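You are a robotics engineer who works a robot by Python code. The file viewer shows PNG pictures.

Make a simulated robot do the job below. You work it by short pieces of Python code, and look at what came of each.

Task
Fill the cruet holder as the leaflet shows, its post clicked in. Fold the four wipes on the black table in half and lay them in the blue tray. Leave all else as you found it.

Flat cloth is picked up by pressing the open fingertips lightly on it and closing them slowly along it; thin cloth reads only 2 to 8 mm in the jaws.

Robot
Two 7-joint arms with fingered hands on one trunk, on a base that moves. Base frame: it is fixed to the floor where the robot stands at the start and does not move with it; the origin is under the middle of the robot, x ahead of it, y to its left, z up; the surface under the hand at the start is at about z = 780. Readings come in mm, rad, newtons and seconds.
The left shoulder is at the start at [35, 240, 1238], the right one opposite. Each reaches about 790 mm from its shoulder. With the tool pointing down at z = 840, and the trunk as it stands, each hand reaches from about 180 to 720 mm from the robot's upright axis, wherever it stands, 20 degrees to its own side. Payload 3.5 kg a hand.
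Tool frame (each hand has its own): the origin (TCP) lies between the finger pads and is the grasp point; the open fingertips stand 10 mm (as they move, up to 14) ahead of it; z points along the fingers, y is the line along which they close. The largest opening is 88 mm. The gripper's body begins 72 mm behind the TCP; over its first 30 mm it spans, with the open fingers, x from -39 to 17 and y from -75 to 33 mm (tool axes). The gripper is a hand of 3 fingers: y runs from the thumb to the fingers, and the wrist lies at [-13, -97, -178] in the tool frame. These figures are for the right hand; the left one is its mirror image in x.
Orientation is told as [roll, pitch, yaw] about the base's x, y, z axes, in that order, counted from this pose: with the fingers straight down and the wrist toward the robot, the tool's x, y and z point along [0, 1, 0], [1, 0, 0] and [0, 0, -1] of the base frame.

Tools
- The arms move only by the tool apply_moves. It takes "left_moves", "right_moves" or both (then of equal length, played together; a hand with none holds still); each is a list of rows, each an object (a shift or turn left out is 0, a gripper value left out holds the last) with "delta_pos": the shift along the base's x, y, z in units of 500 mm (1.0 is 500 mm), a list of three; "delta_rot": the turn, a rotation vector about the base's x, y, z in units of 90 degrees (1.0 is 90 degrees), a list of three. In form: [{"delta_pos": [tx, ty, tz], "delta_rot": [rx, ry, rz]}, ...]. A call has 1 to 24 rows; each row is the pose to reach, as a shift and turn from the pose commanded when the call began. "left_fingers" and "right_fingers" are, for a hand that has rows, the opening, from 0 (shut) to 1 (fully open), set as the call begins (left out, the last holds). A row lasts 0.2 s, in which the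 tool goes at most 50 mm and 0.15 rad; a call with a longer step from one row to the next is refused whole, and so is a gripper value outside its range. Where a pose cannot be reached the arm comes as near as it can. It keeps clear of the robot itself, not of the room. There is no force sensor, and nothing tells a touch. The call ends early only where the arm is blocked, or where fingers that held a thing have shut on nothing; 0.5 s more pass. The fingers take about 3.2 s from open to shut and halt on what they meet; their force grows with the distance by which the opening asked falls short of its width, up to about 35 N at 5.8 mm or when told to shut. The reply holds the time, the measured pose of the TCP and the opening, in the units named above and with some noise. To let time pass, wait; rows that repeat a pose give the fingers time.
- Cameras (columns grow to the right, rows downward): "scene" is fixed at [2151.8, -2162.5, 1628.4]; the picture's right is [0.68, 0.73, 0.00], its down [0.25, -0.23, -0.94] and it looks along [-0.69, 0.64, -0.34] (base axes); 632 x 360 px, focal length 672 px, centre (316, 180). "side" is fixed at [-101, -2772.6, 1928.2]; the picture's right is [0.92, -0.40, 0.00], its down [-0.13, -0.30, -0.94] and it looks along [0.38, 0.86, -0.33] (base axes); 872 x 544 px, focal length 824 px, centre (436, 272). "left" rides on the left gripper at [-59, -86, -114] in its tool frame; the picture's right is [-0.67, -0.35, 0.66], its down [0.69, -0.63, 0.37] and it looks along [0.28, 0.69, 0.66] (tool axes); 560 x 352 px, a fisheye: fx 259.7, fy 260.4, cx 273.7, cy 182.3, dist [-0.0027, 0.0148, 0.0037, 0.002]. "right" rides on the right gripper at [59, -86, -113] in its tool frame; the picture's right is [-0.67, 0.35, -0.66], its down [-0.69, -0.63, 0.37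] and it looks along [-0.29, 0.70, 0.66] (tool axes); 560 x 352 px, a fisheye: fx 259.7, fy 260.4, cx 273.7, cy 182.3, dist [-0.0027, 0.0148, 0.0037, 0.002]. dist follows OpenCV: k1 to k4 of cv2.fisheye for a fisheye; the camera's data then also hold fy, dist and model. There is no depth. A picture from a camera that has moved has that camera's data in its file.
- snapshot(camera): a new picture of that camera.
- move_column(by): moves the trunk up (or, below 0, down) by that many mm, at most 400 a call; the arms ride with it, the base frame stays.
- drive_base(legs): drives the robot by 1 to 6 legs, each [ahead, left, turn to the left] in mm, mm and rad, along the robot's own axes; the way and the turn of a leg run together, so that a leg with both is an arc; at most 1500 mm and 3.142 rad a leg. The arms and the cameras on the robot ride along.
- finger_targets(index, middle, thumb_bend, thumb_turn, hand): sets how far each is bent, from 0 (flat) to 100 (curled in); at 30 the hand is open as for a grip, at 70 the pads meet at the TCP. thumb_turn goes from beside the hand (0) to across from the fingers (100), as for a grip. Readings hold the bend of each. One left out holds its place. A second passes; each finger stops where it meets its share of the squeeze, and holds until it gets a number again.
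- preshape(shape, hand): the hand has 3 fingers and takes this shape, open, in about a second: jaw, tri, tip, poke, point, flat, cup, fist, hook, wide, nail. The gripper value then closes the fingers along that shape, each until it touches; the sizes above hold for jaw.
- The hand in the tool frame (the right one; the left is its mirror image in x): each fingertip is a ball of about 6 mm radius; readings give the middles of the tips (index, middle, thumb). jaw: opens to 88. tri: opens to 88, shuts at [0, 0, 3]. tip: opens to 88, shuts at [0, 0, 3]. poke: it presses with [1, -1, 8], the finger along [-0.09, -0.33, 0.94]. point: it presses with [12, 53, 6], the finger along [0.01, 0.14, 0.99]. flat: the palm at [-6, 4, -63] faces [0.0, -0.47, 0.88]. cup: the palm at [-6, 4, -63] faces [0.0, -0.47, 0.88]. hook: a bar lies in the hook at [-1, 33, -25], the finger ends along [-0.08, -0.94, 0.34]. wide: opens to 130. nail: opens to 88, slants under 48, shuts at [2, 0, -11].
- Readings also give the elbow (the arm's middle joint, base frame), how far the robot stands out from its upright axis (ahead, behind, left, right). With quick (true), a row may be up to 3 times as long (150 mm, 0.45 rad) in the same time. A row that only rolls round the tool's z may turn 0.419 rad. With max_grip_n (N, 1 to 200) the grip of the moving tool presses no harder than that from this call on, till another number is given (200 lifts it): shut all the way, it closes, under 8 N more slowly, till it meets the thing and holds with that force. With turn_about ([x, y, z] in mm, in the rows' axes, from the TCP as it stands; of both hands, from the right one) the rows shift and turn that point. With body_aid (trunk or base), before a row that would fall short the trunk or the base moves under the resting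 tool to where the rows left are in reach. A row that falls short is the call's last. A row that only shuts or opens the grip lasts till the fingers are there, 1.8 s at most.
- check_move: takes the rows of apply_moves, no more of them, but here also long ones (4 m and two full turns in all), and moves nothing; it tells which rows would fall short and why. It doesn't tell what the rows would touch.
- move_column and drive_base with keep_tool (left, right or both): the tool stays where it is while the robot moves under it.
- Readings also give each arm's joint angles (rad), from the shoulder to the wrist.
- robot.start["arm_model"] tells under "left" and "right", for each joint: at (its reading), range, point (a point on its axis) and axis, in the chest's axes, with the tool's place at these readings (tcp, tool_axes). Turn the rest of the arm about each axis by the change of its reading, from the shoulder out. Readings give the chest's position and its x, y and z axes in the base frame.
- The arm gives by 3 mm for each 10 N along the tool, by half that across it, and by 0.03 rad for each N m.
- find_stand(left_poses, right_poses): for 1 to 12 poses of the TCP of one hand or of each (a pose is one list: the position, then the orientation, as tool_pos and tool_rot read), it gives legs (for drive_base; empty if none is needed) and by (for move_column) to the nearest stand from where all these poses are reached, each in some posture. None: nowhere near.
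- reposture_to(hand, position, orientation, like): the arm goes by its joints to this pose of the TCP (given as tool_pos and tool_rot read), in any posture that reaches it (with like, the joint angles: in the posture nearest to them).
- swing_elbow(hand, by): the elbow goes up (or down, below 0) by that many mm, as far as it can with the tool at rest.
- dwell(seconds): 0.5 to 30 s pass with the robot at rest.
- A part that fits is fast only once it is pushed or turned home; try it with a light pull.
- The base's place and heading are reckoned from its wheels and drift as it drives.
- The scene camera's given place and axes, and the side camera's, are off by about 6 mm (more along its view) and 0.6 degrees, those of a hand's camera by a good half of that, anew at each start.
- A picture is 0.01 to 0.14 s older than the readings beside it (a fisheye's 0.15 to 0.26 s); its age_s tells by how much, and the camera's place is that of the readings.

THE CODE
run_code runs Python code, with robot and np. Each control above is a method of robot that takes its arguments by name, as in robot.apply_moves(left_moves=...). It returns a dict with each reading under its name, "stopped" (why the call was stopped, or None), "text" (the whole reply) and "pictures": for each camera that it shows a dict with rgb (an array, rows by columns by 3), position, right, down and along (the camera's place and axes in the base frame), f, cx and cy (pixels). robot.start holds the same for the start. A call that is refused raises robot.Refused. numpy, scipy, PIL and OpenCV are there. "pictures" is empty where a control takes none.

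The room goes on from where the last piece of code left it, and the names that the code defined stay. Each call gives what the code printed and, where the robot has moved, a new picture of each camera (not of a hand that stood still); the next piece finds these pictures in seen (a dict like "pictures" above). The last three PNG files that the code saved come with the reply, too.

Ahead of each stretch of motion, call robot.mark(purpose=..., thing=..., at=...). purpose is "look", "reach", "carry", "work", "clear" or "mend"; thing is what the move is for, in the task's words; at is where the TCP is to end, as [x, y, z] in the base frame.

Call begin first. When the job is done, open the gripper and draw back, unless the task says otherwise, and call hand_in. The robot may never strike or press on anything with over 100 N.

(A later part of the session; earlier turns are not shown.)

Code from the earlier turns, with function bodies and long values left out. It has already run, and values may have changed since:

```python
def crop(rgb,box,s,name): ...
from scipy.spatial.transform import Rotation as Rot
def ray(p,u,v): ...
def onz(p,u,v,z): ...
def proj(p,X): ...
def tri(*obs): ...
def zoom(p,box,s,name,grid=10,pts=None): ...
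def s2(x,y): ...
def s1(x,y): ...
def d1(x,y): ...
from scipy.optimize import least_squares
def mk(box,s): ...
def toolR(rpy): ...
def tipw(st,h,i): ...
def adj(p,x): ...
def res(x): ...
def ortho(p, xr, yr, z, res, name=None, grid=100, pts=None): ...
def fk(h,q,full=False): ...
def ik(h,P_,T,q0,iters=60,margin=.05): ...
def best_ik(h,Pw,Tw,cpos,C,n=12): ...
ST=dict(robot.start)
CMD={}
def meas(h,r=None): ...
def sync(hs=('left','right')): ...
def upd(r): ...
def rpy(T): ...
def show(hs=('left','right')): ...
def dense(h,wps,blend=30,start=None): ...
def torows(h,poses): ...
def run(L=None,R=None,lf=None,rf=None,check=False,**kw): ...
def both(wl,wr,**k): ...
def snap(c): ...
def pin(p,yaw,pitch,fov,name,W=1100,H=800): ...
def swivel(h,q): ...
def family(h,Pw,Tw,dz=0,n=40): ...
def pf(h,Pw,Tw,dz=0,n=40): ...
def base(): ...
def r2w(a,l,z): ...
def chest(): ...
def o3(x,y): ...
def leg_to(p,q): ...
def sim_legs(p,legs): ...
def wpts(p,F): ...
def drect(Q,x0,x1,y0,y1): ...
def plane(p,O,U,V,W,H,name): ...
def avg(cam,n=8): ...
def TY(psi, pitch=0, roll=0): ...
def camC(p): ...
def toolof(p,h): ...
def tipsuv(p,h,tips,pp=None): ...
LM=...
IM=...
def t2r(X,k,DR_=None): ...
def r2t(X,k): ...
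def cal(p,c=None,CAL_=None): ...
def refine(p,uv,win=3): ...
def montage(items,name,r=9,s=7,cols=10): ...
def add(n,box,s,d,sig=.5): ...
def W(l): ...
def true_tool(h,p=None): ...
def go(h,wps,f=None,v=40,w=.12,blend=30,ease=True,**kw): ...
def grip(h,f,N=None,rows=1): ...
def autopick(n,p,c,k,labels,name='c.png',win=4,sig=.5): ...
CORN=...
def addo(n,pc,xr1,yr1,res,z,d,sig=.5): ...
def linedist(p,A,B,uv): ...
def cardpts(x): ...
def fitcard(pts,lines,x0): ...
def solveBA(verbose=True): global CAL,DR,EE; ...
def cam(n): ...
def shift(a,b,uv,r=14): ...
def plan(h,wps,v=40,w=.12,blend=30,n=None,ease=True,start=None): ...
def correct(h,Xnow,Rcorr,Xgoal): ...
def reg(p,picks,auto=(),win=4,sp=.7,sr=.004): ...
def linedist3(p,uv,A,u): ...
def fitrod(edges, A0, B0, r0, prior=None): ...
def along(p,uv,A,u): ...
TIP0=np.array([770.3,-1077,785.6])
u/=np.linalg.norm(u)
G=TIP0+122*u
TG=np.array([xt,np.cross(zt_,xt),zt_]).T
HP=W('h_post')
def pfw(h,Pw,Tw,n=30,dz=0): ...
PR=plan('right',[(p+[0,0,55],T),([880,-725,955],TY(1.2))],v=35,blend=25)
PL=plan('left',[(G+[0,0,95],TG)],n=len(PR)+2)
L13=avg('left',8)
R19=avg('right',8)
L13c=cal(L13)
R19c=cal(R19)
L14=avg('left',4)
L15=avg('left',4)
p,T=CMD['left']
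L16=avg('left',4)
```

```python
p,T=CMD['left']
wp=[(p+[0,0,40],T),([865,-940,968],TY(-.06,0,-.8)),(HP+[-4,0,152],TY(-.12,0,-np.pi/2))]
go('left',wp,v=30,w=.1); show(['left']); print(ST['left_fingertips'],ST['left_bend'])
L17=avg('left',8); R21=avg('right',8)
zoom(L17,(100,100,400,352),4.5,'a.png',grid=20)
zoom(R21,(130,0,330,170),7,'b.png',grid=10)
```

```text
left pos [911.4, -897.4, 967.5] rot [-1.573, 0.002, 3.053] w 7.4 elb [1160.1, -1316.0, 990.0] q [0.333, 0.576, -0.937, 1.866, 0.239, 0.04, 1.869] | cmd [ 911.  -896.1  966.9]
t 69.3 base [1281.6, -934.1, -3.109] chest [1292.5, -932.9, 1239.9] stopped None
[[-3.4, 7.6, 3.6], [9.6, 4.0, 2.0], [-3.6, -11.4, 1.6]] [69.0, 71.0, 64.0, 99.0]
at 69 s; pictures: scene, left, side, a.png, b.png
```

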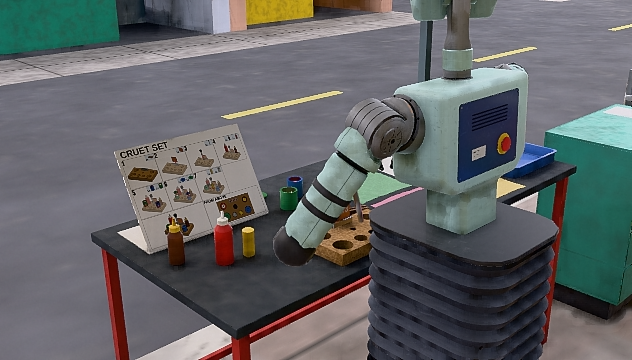

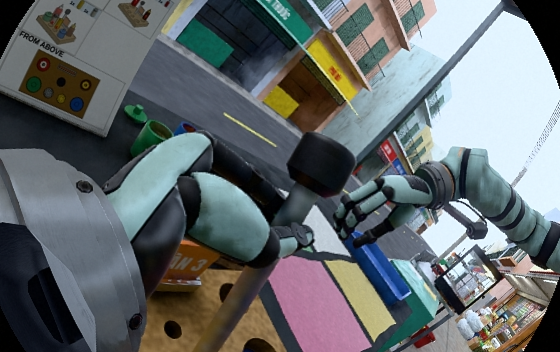

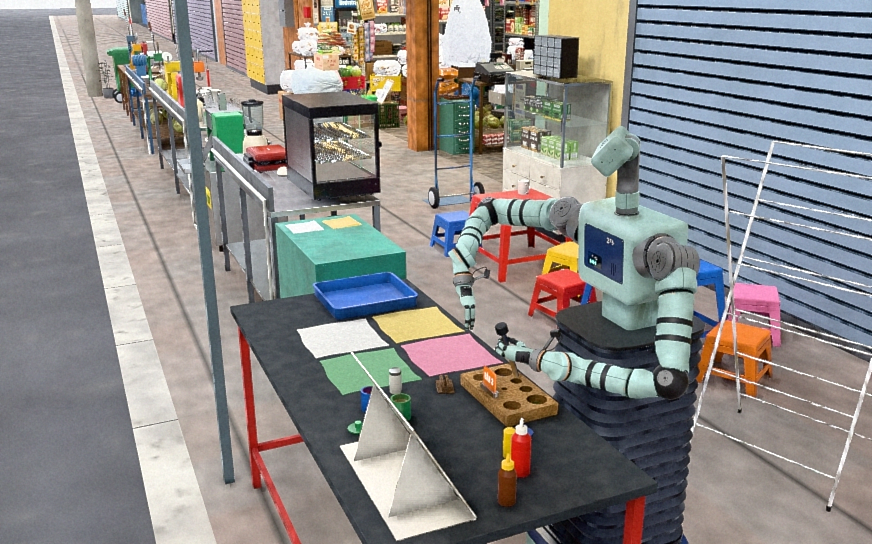

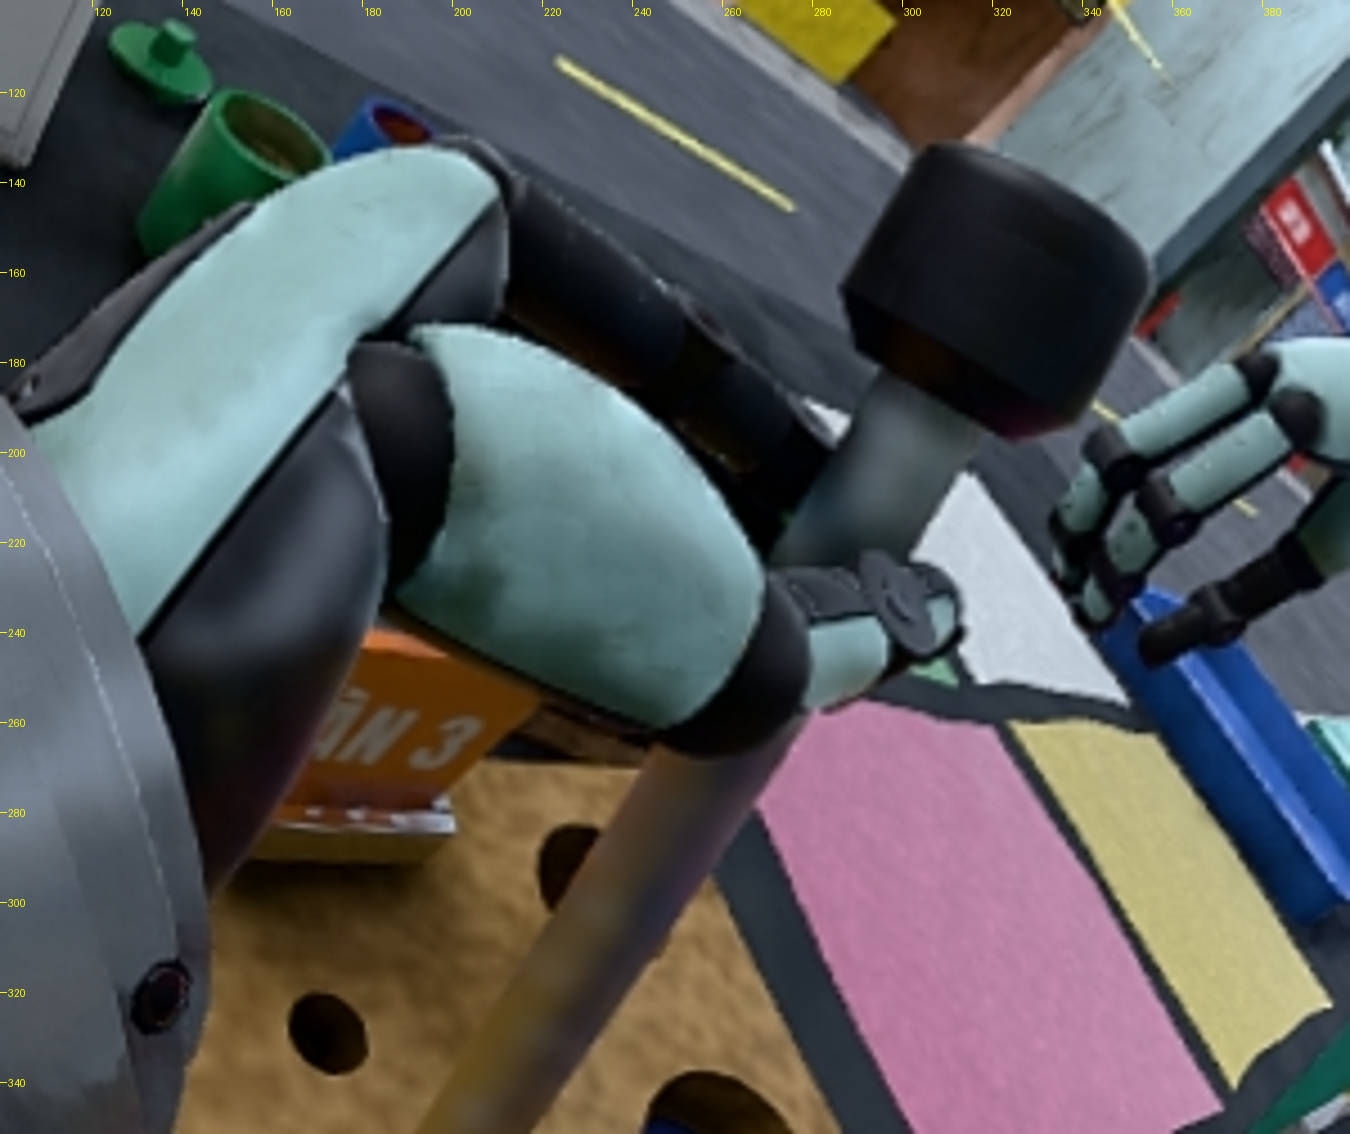

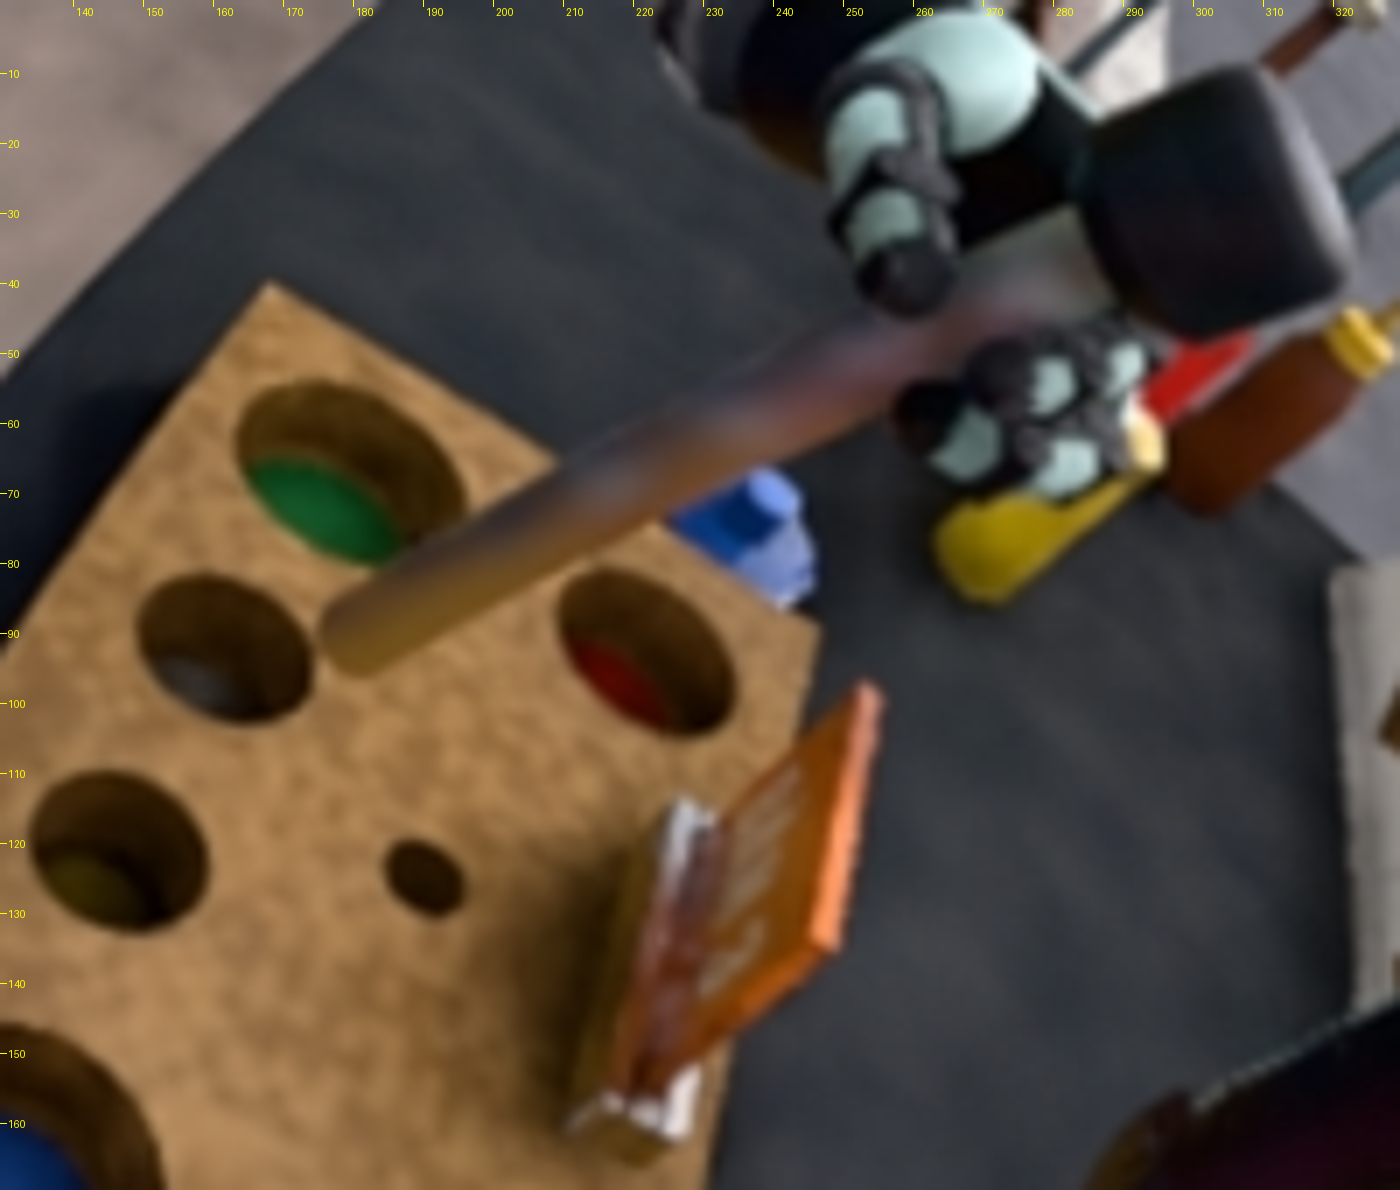

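```python
upd(robot.dwell(seconds=.5)); print(ST['left_fingertips'],ST['left_bend'],ST['left_width'])
L18=avg('left',8); R22=avg('right',8)
print(np.round(shift(L17,L18,[(305,133),(355,160),(288,165),(173,329)],7),2).tolist(),np.round(shift(R21,R22,[(179,93),(307,10)],6),2).tolist())
zoom(L18,(100,100,400,352),4.5,'a.png',grid=20)
zoom(R22,(130,0,330,170),7,'b.png',grid=10)
```

```text
[[-5.7, 6.2, 3.8], [8.8, 6.5, 1.9], [-2.2, -11.7, 1.6]] [70.0, 70.0, 64.0, 100.0] 6.7
[[11.93, 1.7], [0.29, -0.37], [7.64, 1.74], [0.04, -0.34]] [[-10.5, -16.93], [-6.78, -7.91]]
at 70 s; pictures: scene, side, a.png, b.png
```

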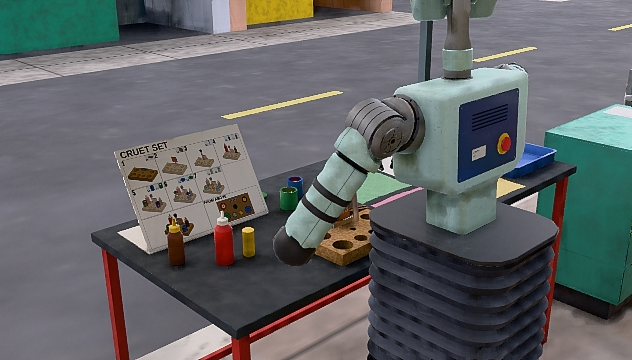

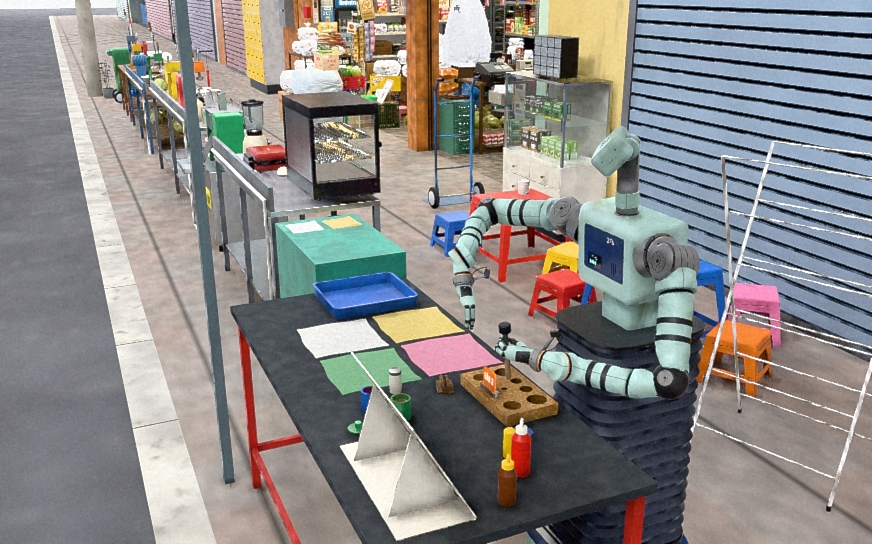

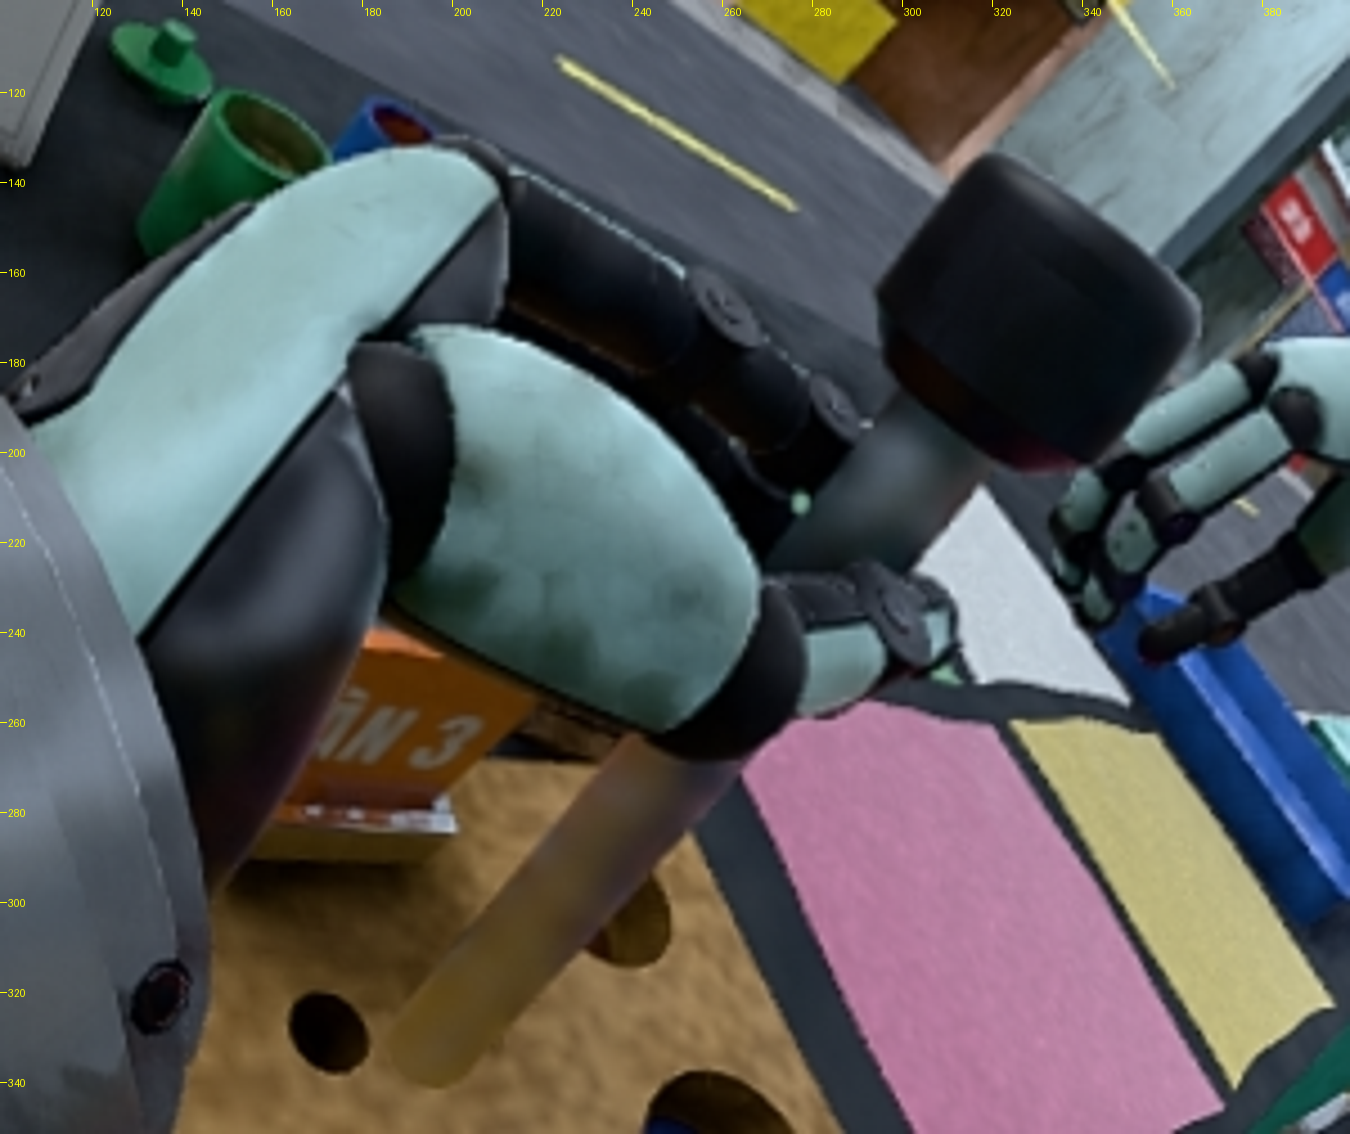

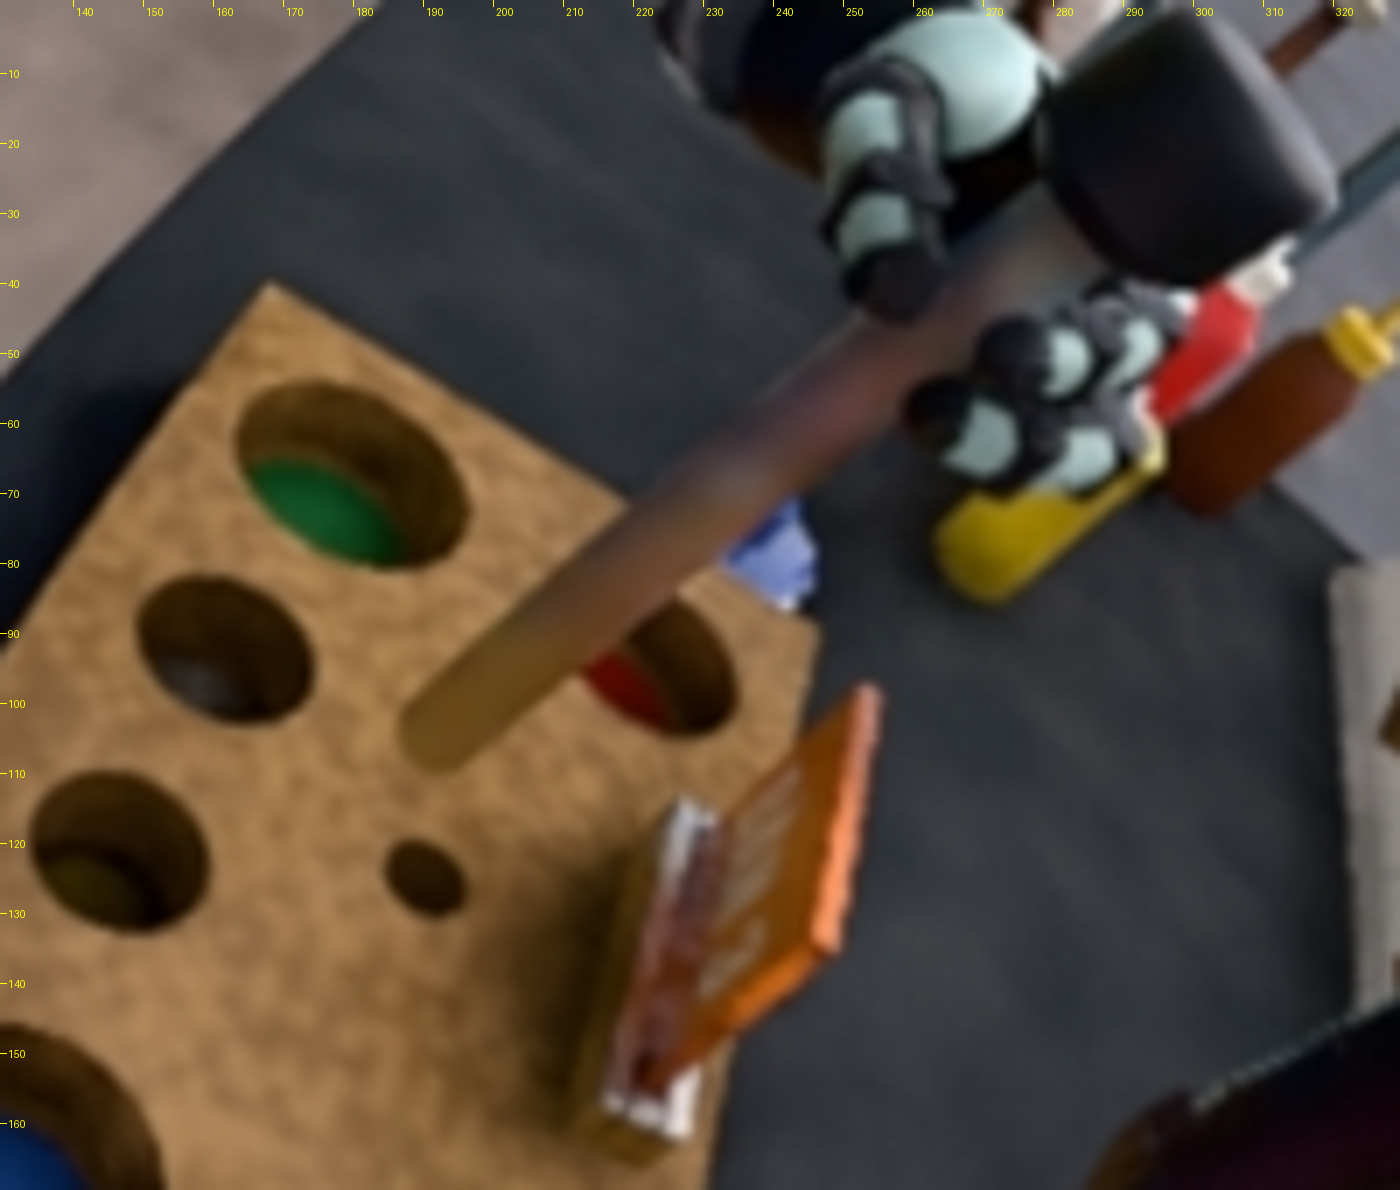

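```python
grip('left',0,N=6,rows=2); print(ST['left_fingertips'],ST['left_bend'],ST['left_width'])
La=avg('left',4); Ra=avg('right',4)
upd(robot.dwell(seconds=.5)); print(ST['left_fingertips'],ST['left_bend'],ST['left_width'])
L19=avg('left',8); R23=avg('right',8)
print(np.abs(La['rgb'].astype(float)-L19['rgb'])[130:350,170:370].mean())
zoom(L19,(100,100,400,352),4.5,'a.png',grid=20)
zoom(R23,(130,0,330,170),7,'b.png',grid=10)
zoom(La,(100,100,400,352),3,'c.png',grid=20)
```

```text
[[-5.3, 6.4, 2.9], [9.3, 6.2, 2.7], [-0.1, -13.2, 1.2]] [70.0, 70.0, 64.0, 100.0] 8.1
[[-5.3, 6.4, 2.9], [8.8, 7.0, 3.2], [1.4, -13.0, 2.1]] [69.0, 69.0, 64.0, 100.0] 7.4
6.5159242424242425
at 71 s; pictures: scene, side, a.png, b.png, c.png
```

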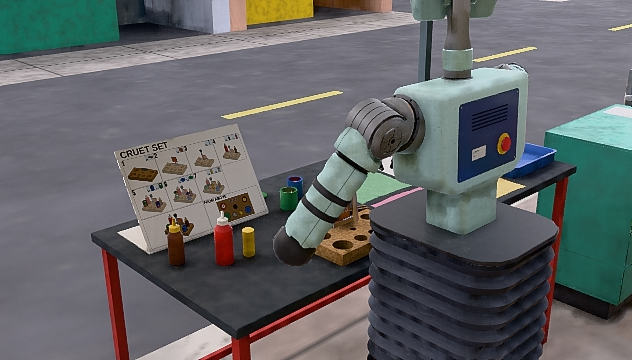

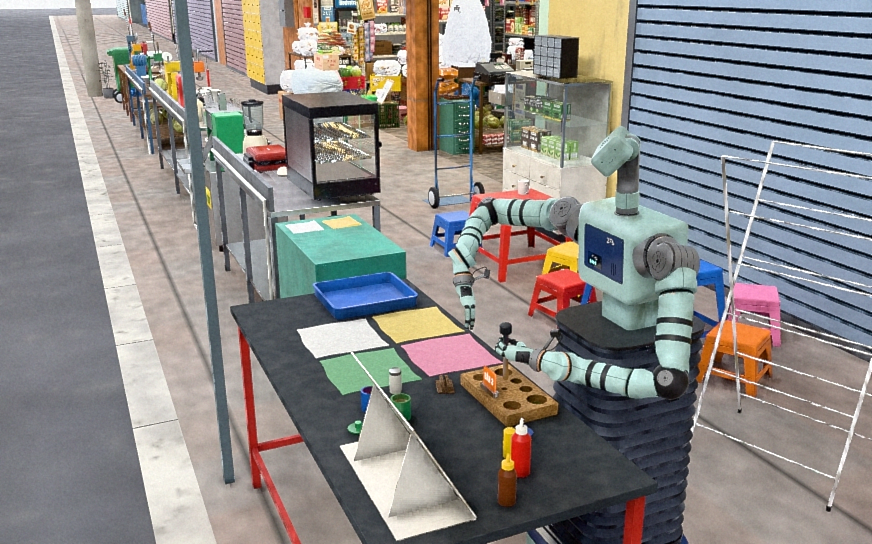

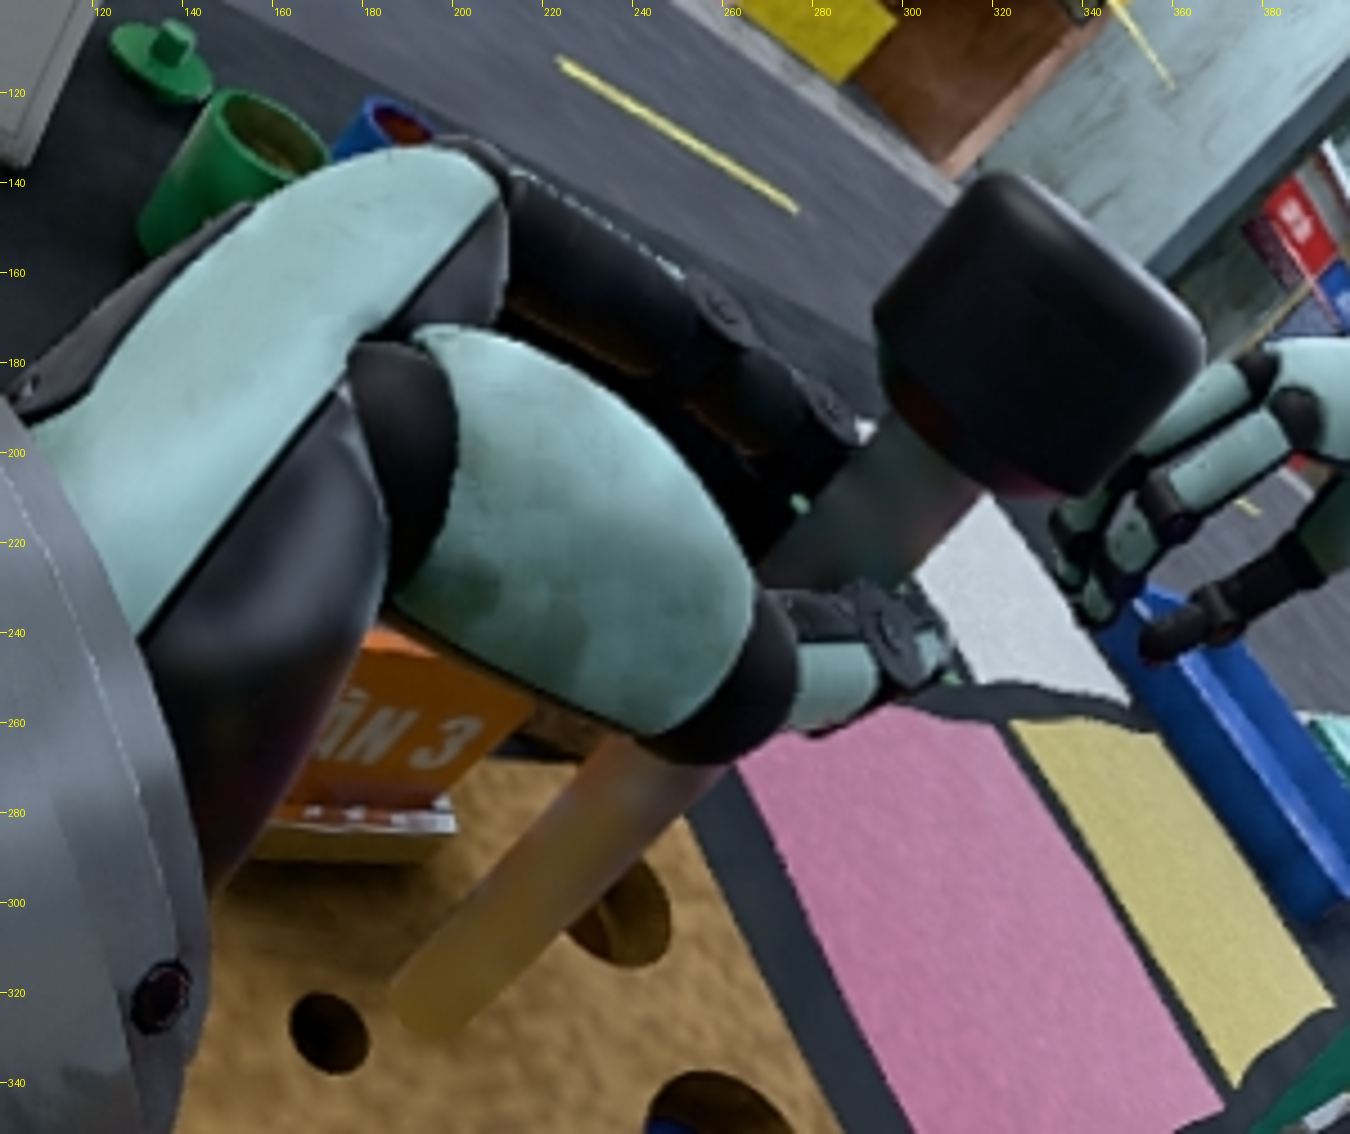

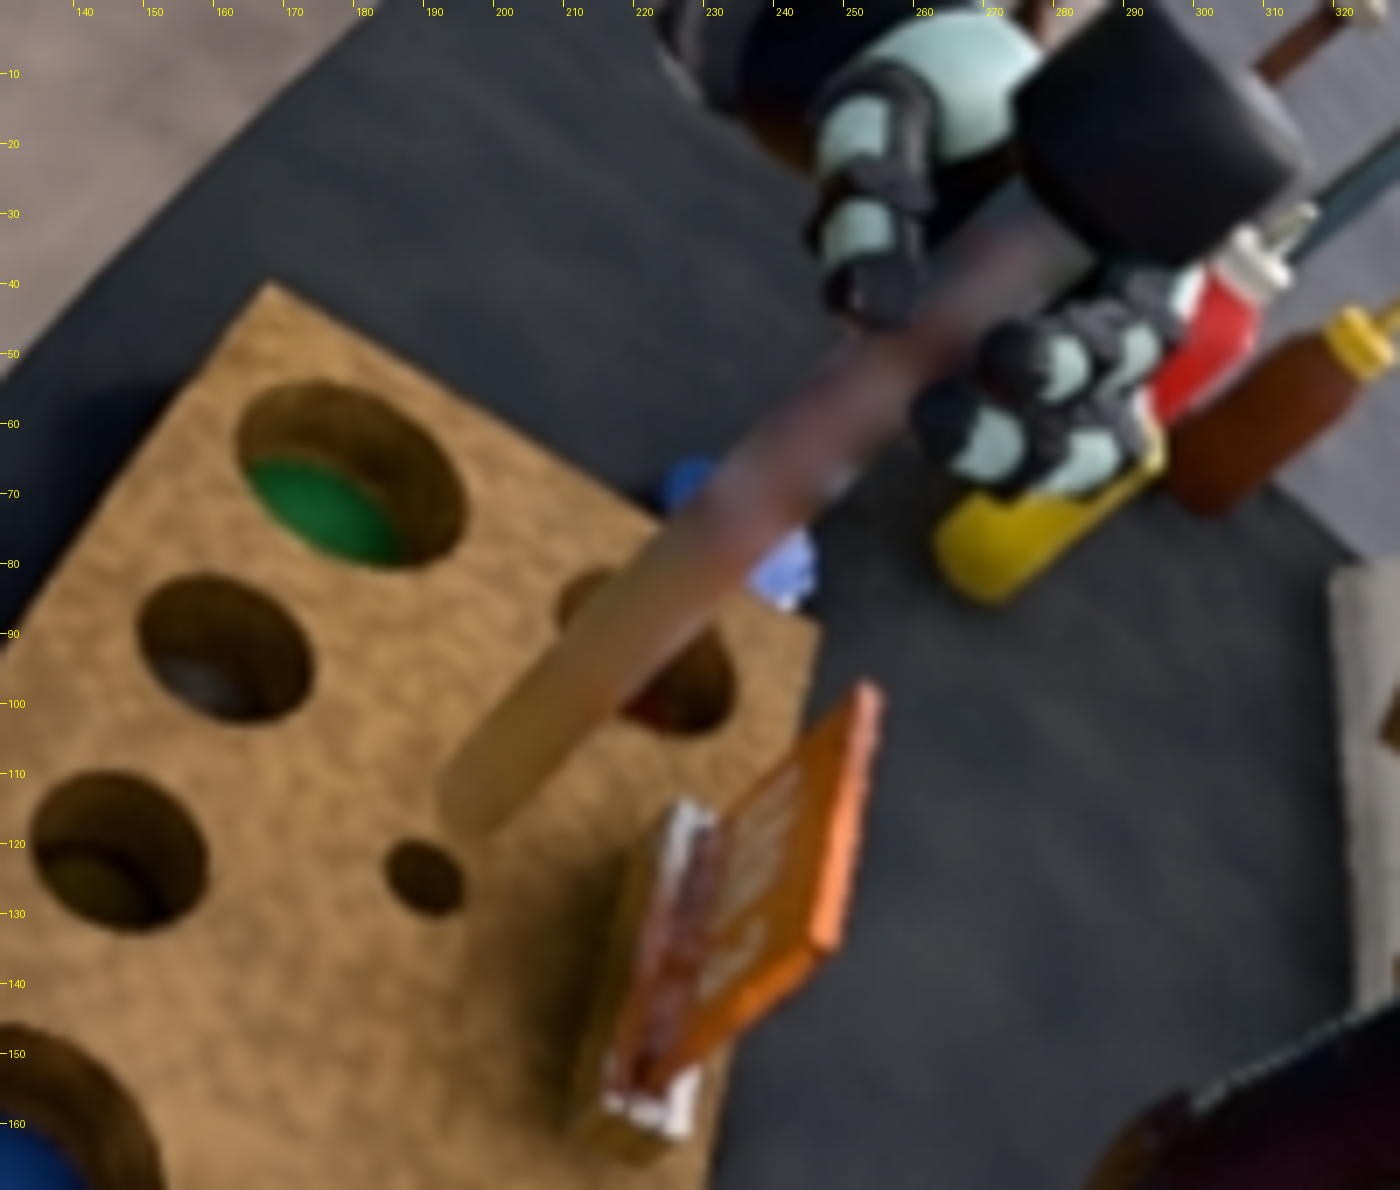

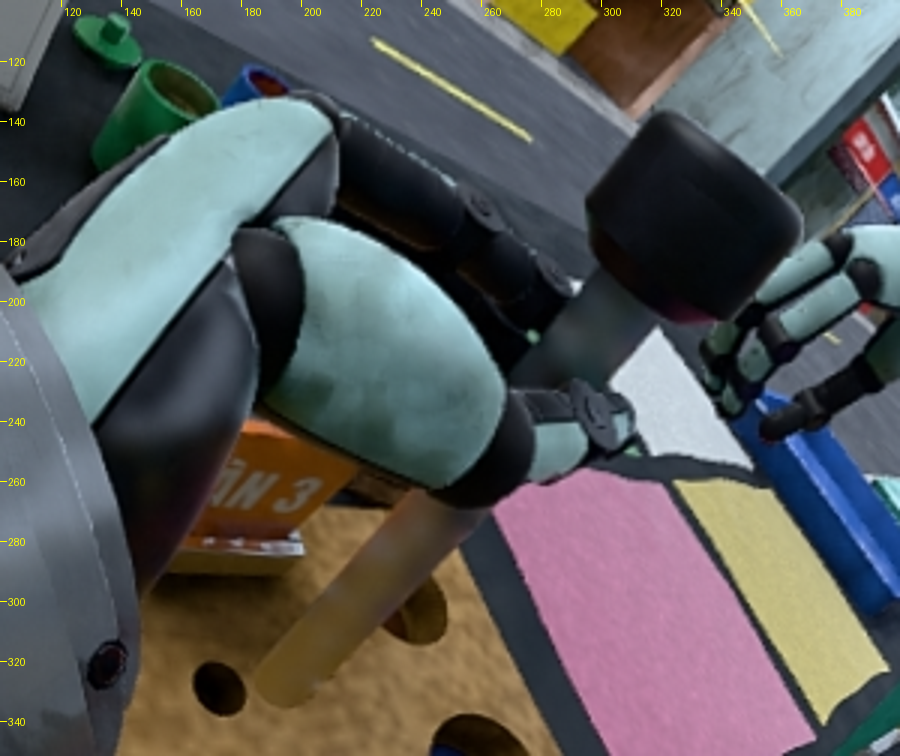

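```python
def sdf_ray(p,uv,A,u,segs):
    o,d=ray(p,*uv); t0=(A+u*80-o)@d; t=np.linspace(t0-160,t0+160,1601)[:,None]; X=o+t*d-A
    s=X@u; r_=np.linalg.norm(X-s[:,None]*u,axis=1); best=1e9
    for s0,s1,R_ in segs:
        a=r_-R_; b=np.maximum(s0-s,s-s1); dd=np.minimum(np.maximum(a,b),0)+np.hypot(np.maximum(a,0),np.maximum(b,0)); best=min(best,dd.min())
    return best
def fitpost(obs,A0,R0_=7.6):
    def un(x):
        u=np.array([x[3],x[4],1.]); return x[:3],u/np.linalg.norm(u)
    def res(x):
        A,u=un(x); out=[]
        for p,uv,kind in obs:
            if kind=='r': out.append(abs(linedist3(p,uv,A,u))-x[5])
            elif kind=='k': out.append((abs(linedist3(p,uv,A,u))-x[6])*.7)
            elif kind=='t': out.append(sdf_ray(p,uv,A,u,[(0,60,x[5])]))
        return out+[(x[5]-R0_)*2,(x[6]-19.3)*2]
    s=least_squares(res,np.r_[A0,0,0,R0_,19.3],diff_step=None,x_scale=[1,1,1,.01,.01,1,1]); A,u=un(s.x)
    print('res',s.fun,'\ntip',A,'tilt deg',np.degrees(s.x[3:5]),'r',s.x[5:],'tip-hole',A-HP); return A,u
a=mk((100,100),4.5);b=mk((130,0),7)
R23c=reg(R23,[('h_post',b(426,879)),('h_salt',b(227,648)),('h_yel',b(120,851)),('h_green',b(352,475))],['holder_farx_-y','holder_nearx_-y'])
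L19c=reg(L19,[('h_post',a(330,1033)),('glid',a(180,29))],['leaf_br','m_c1','m_c2','w_01','y_11','y_10','p_11'])
obs=[(L19c,a(*q),'r') for q in((600,748),(470,900),(402,980),(700,797),(560,932),(475,1015),(885,412),(975,495))]+[(L19c,a(*q),'k') for q in((882,298),(950,205),(1100,480),(1185,392))]+[(L19c,a(*q),'t') for q in((395,1015),(430,1037))]
obs+=[(R23c,b(*q),'r') for q in((660,533),(560,652),(455,767),(745,600),(610,720),(510,820))]+[(R23c,b(*q),'k') for q in((1020,86),(1100,15),(1225,252),(1285,195))]+[(R23c,b(*q),'t') for q in((440,812),(465,836))]
A,u=fitpost(obs,HP+[0,0,25])
```

```text
reg 5 [ 0.1  0.1 -0.1] [ 0.7 -0.9 -0.3] res px [0.2 0.1 0.2 0.7 0.4]
reg 8 [-0.3 -2.6 -0.2] [-3.5 -1.6  0.3] res px [0.7 0.3 0.3 0.3 0.5 0.2 4.  0.6]
res [ 0.1 -0.5 -1.2  0.7  0.2  0.4  0.5 -0.1 -0.8 -0.3 -0.5 -0.1  1.3  0.7  0.1 -1.4 -1.3  1.7  0.2 -0.3 -0.4 -0.4 -0.8 -1.4 -1.1 -0.9 -0.1 -1.7] 
tip [ 919.  -888.7  843.3] tilt deg [-3.3 -4.7] r [ 7.6 18.5] tip-hole [ 4.   7.4 28.3]
at 71 s; pictures: none, as the robot has not moved
```

```python
C1=autopick('L19',L19,'left',2,CORN)+autopick('R23',R23,'right',2,CORN)+autopick('L13',L13,'left',2,CORN)
montage([(f'{i} {n} {l[-9:]}',IM[n][0],a_,b_) for i,(n,l,a_,b_) in enumerate(C1)],'c.png',cols=11)
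Rc_=Rot.align_vectors([[0,0,1.]],[u])[0].as_matrix()
tg=correct('left',A,Rc_,HP+[0,0,8]); print(tg[0],np.round(rpy(tg[1]),3).tolist())
go('left',[tg],v=7,w=.03); show(['left']); print(ST['left_fingertips'])
L20=avg('left',8); R24=avg('right',8)
zoom(L20,(140,120,380,352),5.5,'a.png',grid=20)
zoom(R24,(160,0,320,150),8,'b.png',grid=10)
```

```text
[ 914.1 -893.3  947. ] [-1.484, -0.05, 3.051]
left pos [914.4, -894.9, 947.2] rot [-1.487, -0.045, 3.051] w 7.4 elb [1161.0, -1314.0, 988.0] q [0.33, 0.567, -0.955, 1.838, 0.197, 0.026, 1.817] | cmd [ 914.1 -893.3  947. ]
t 72.7 base [1281.6, -934.1, -3.109] chest [1292.6, -932.8, 1239.9] stopped None
[[-5.3, 6.4, 2.9], [8.8, 7.0, 3.2], [1.4, -13.0, 2.1]]
at 73 s; pictures: scene, left, side, c.png, a.png, b.png
```

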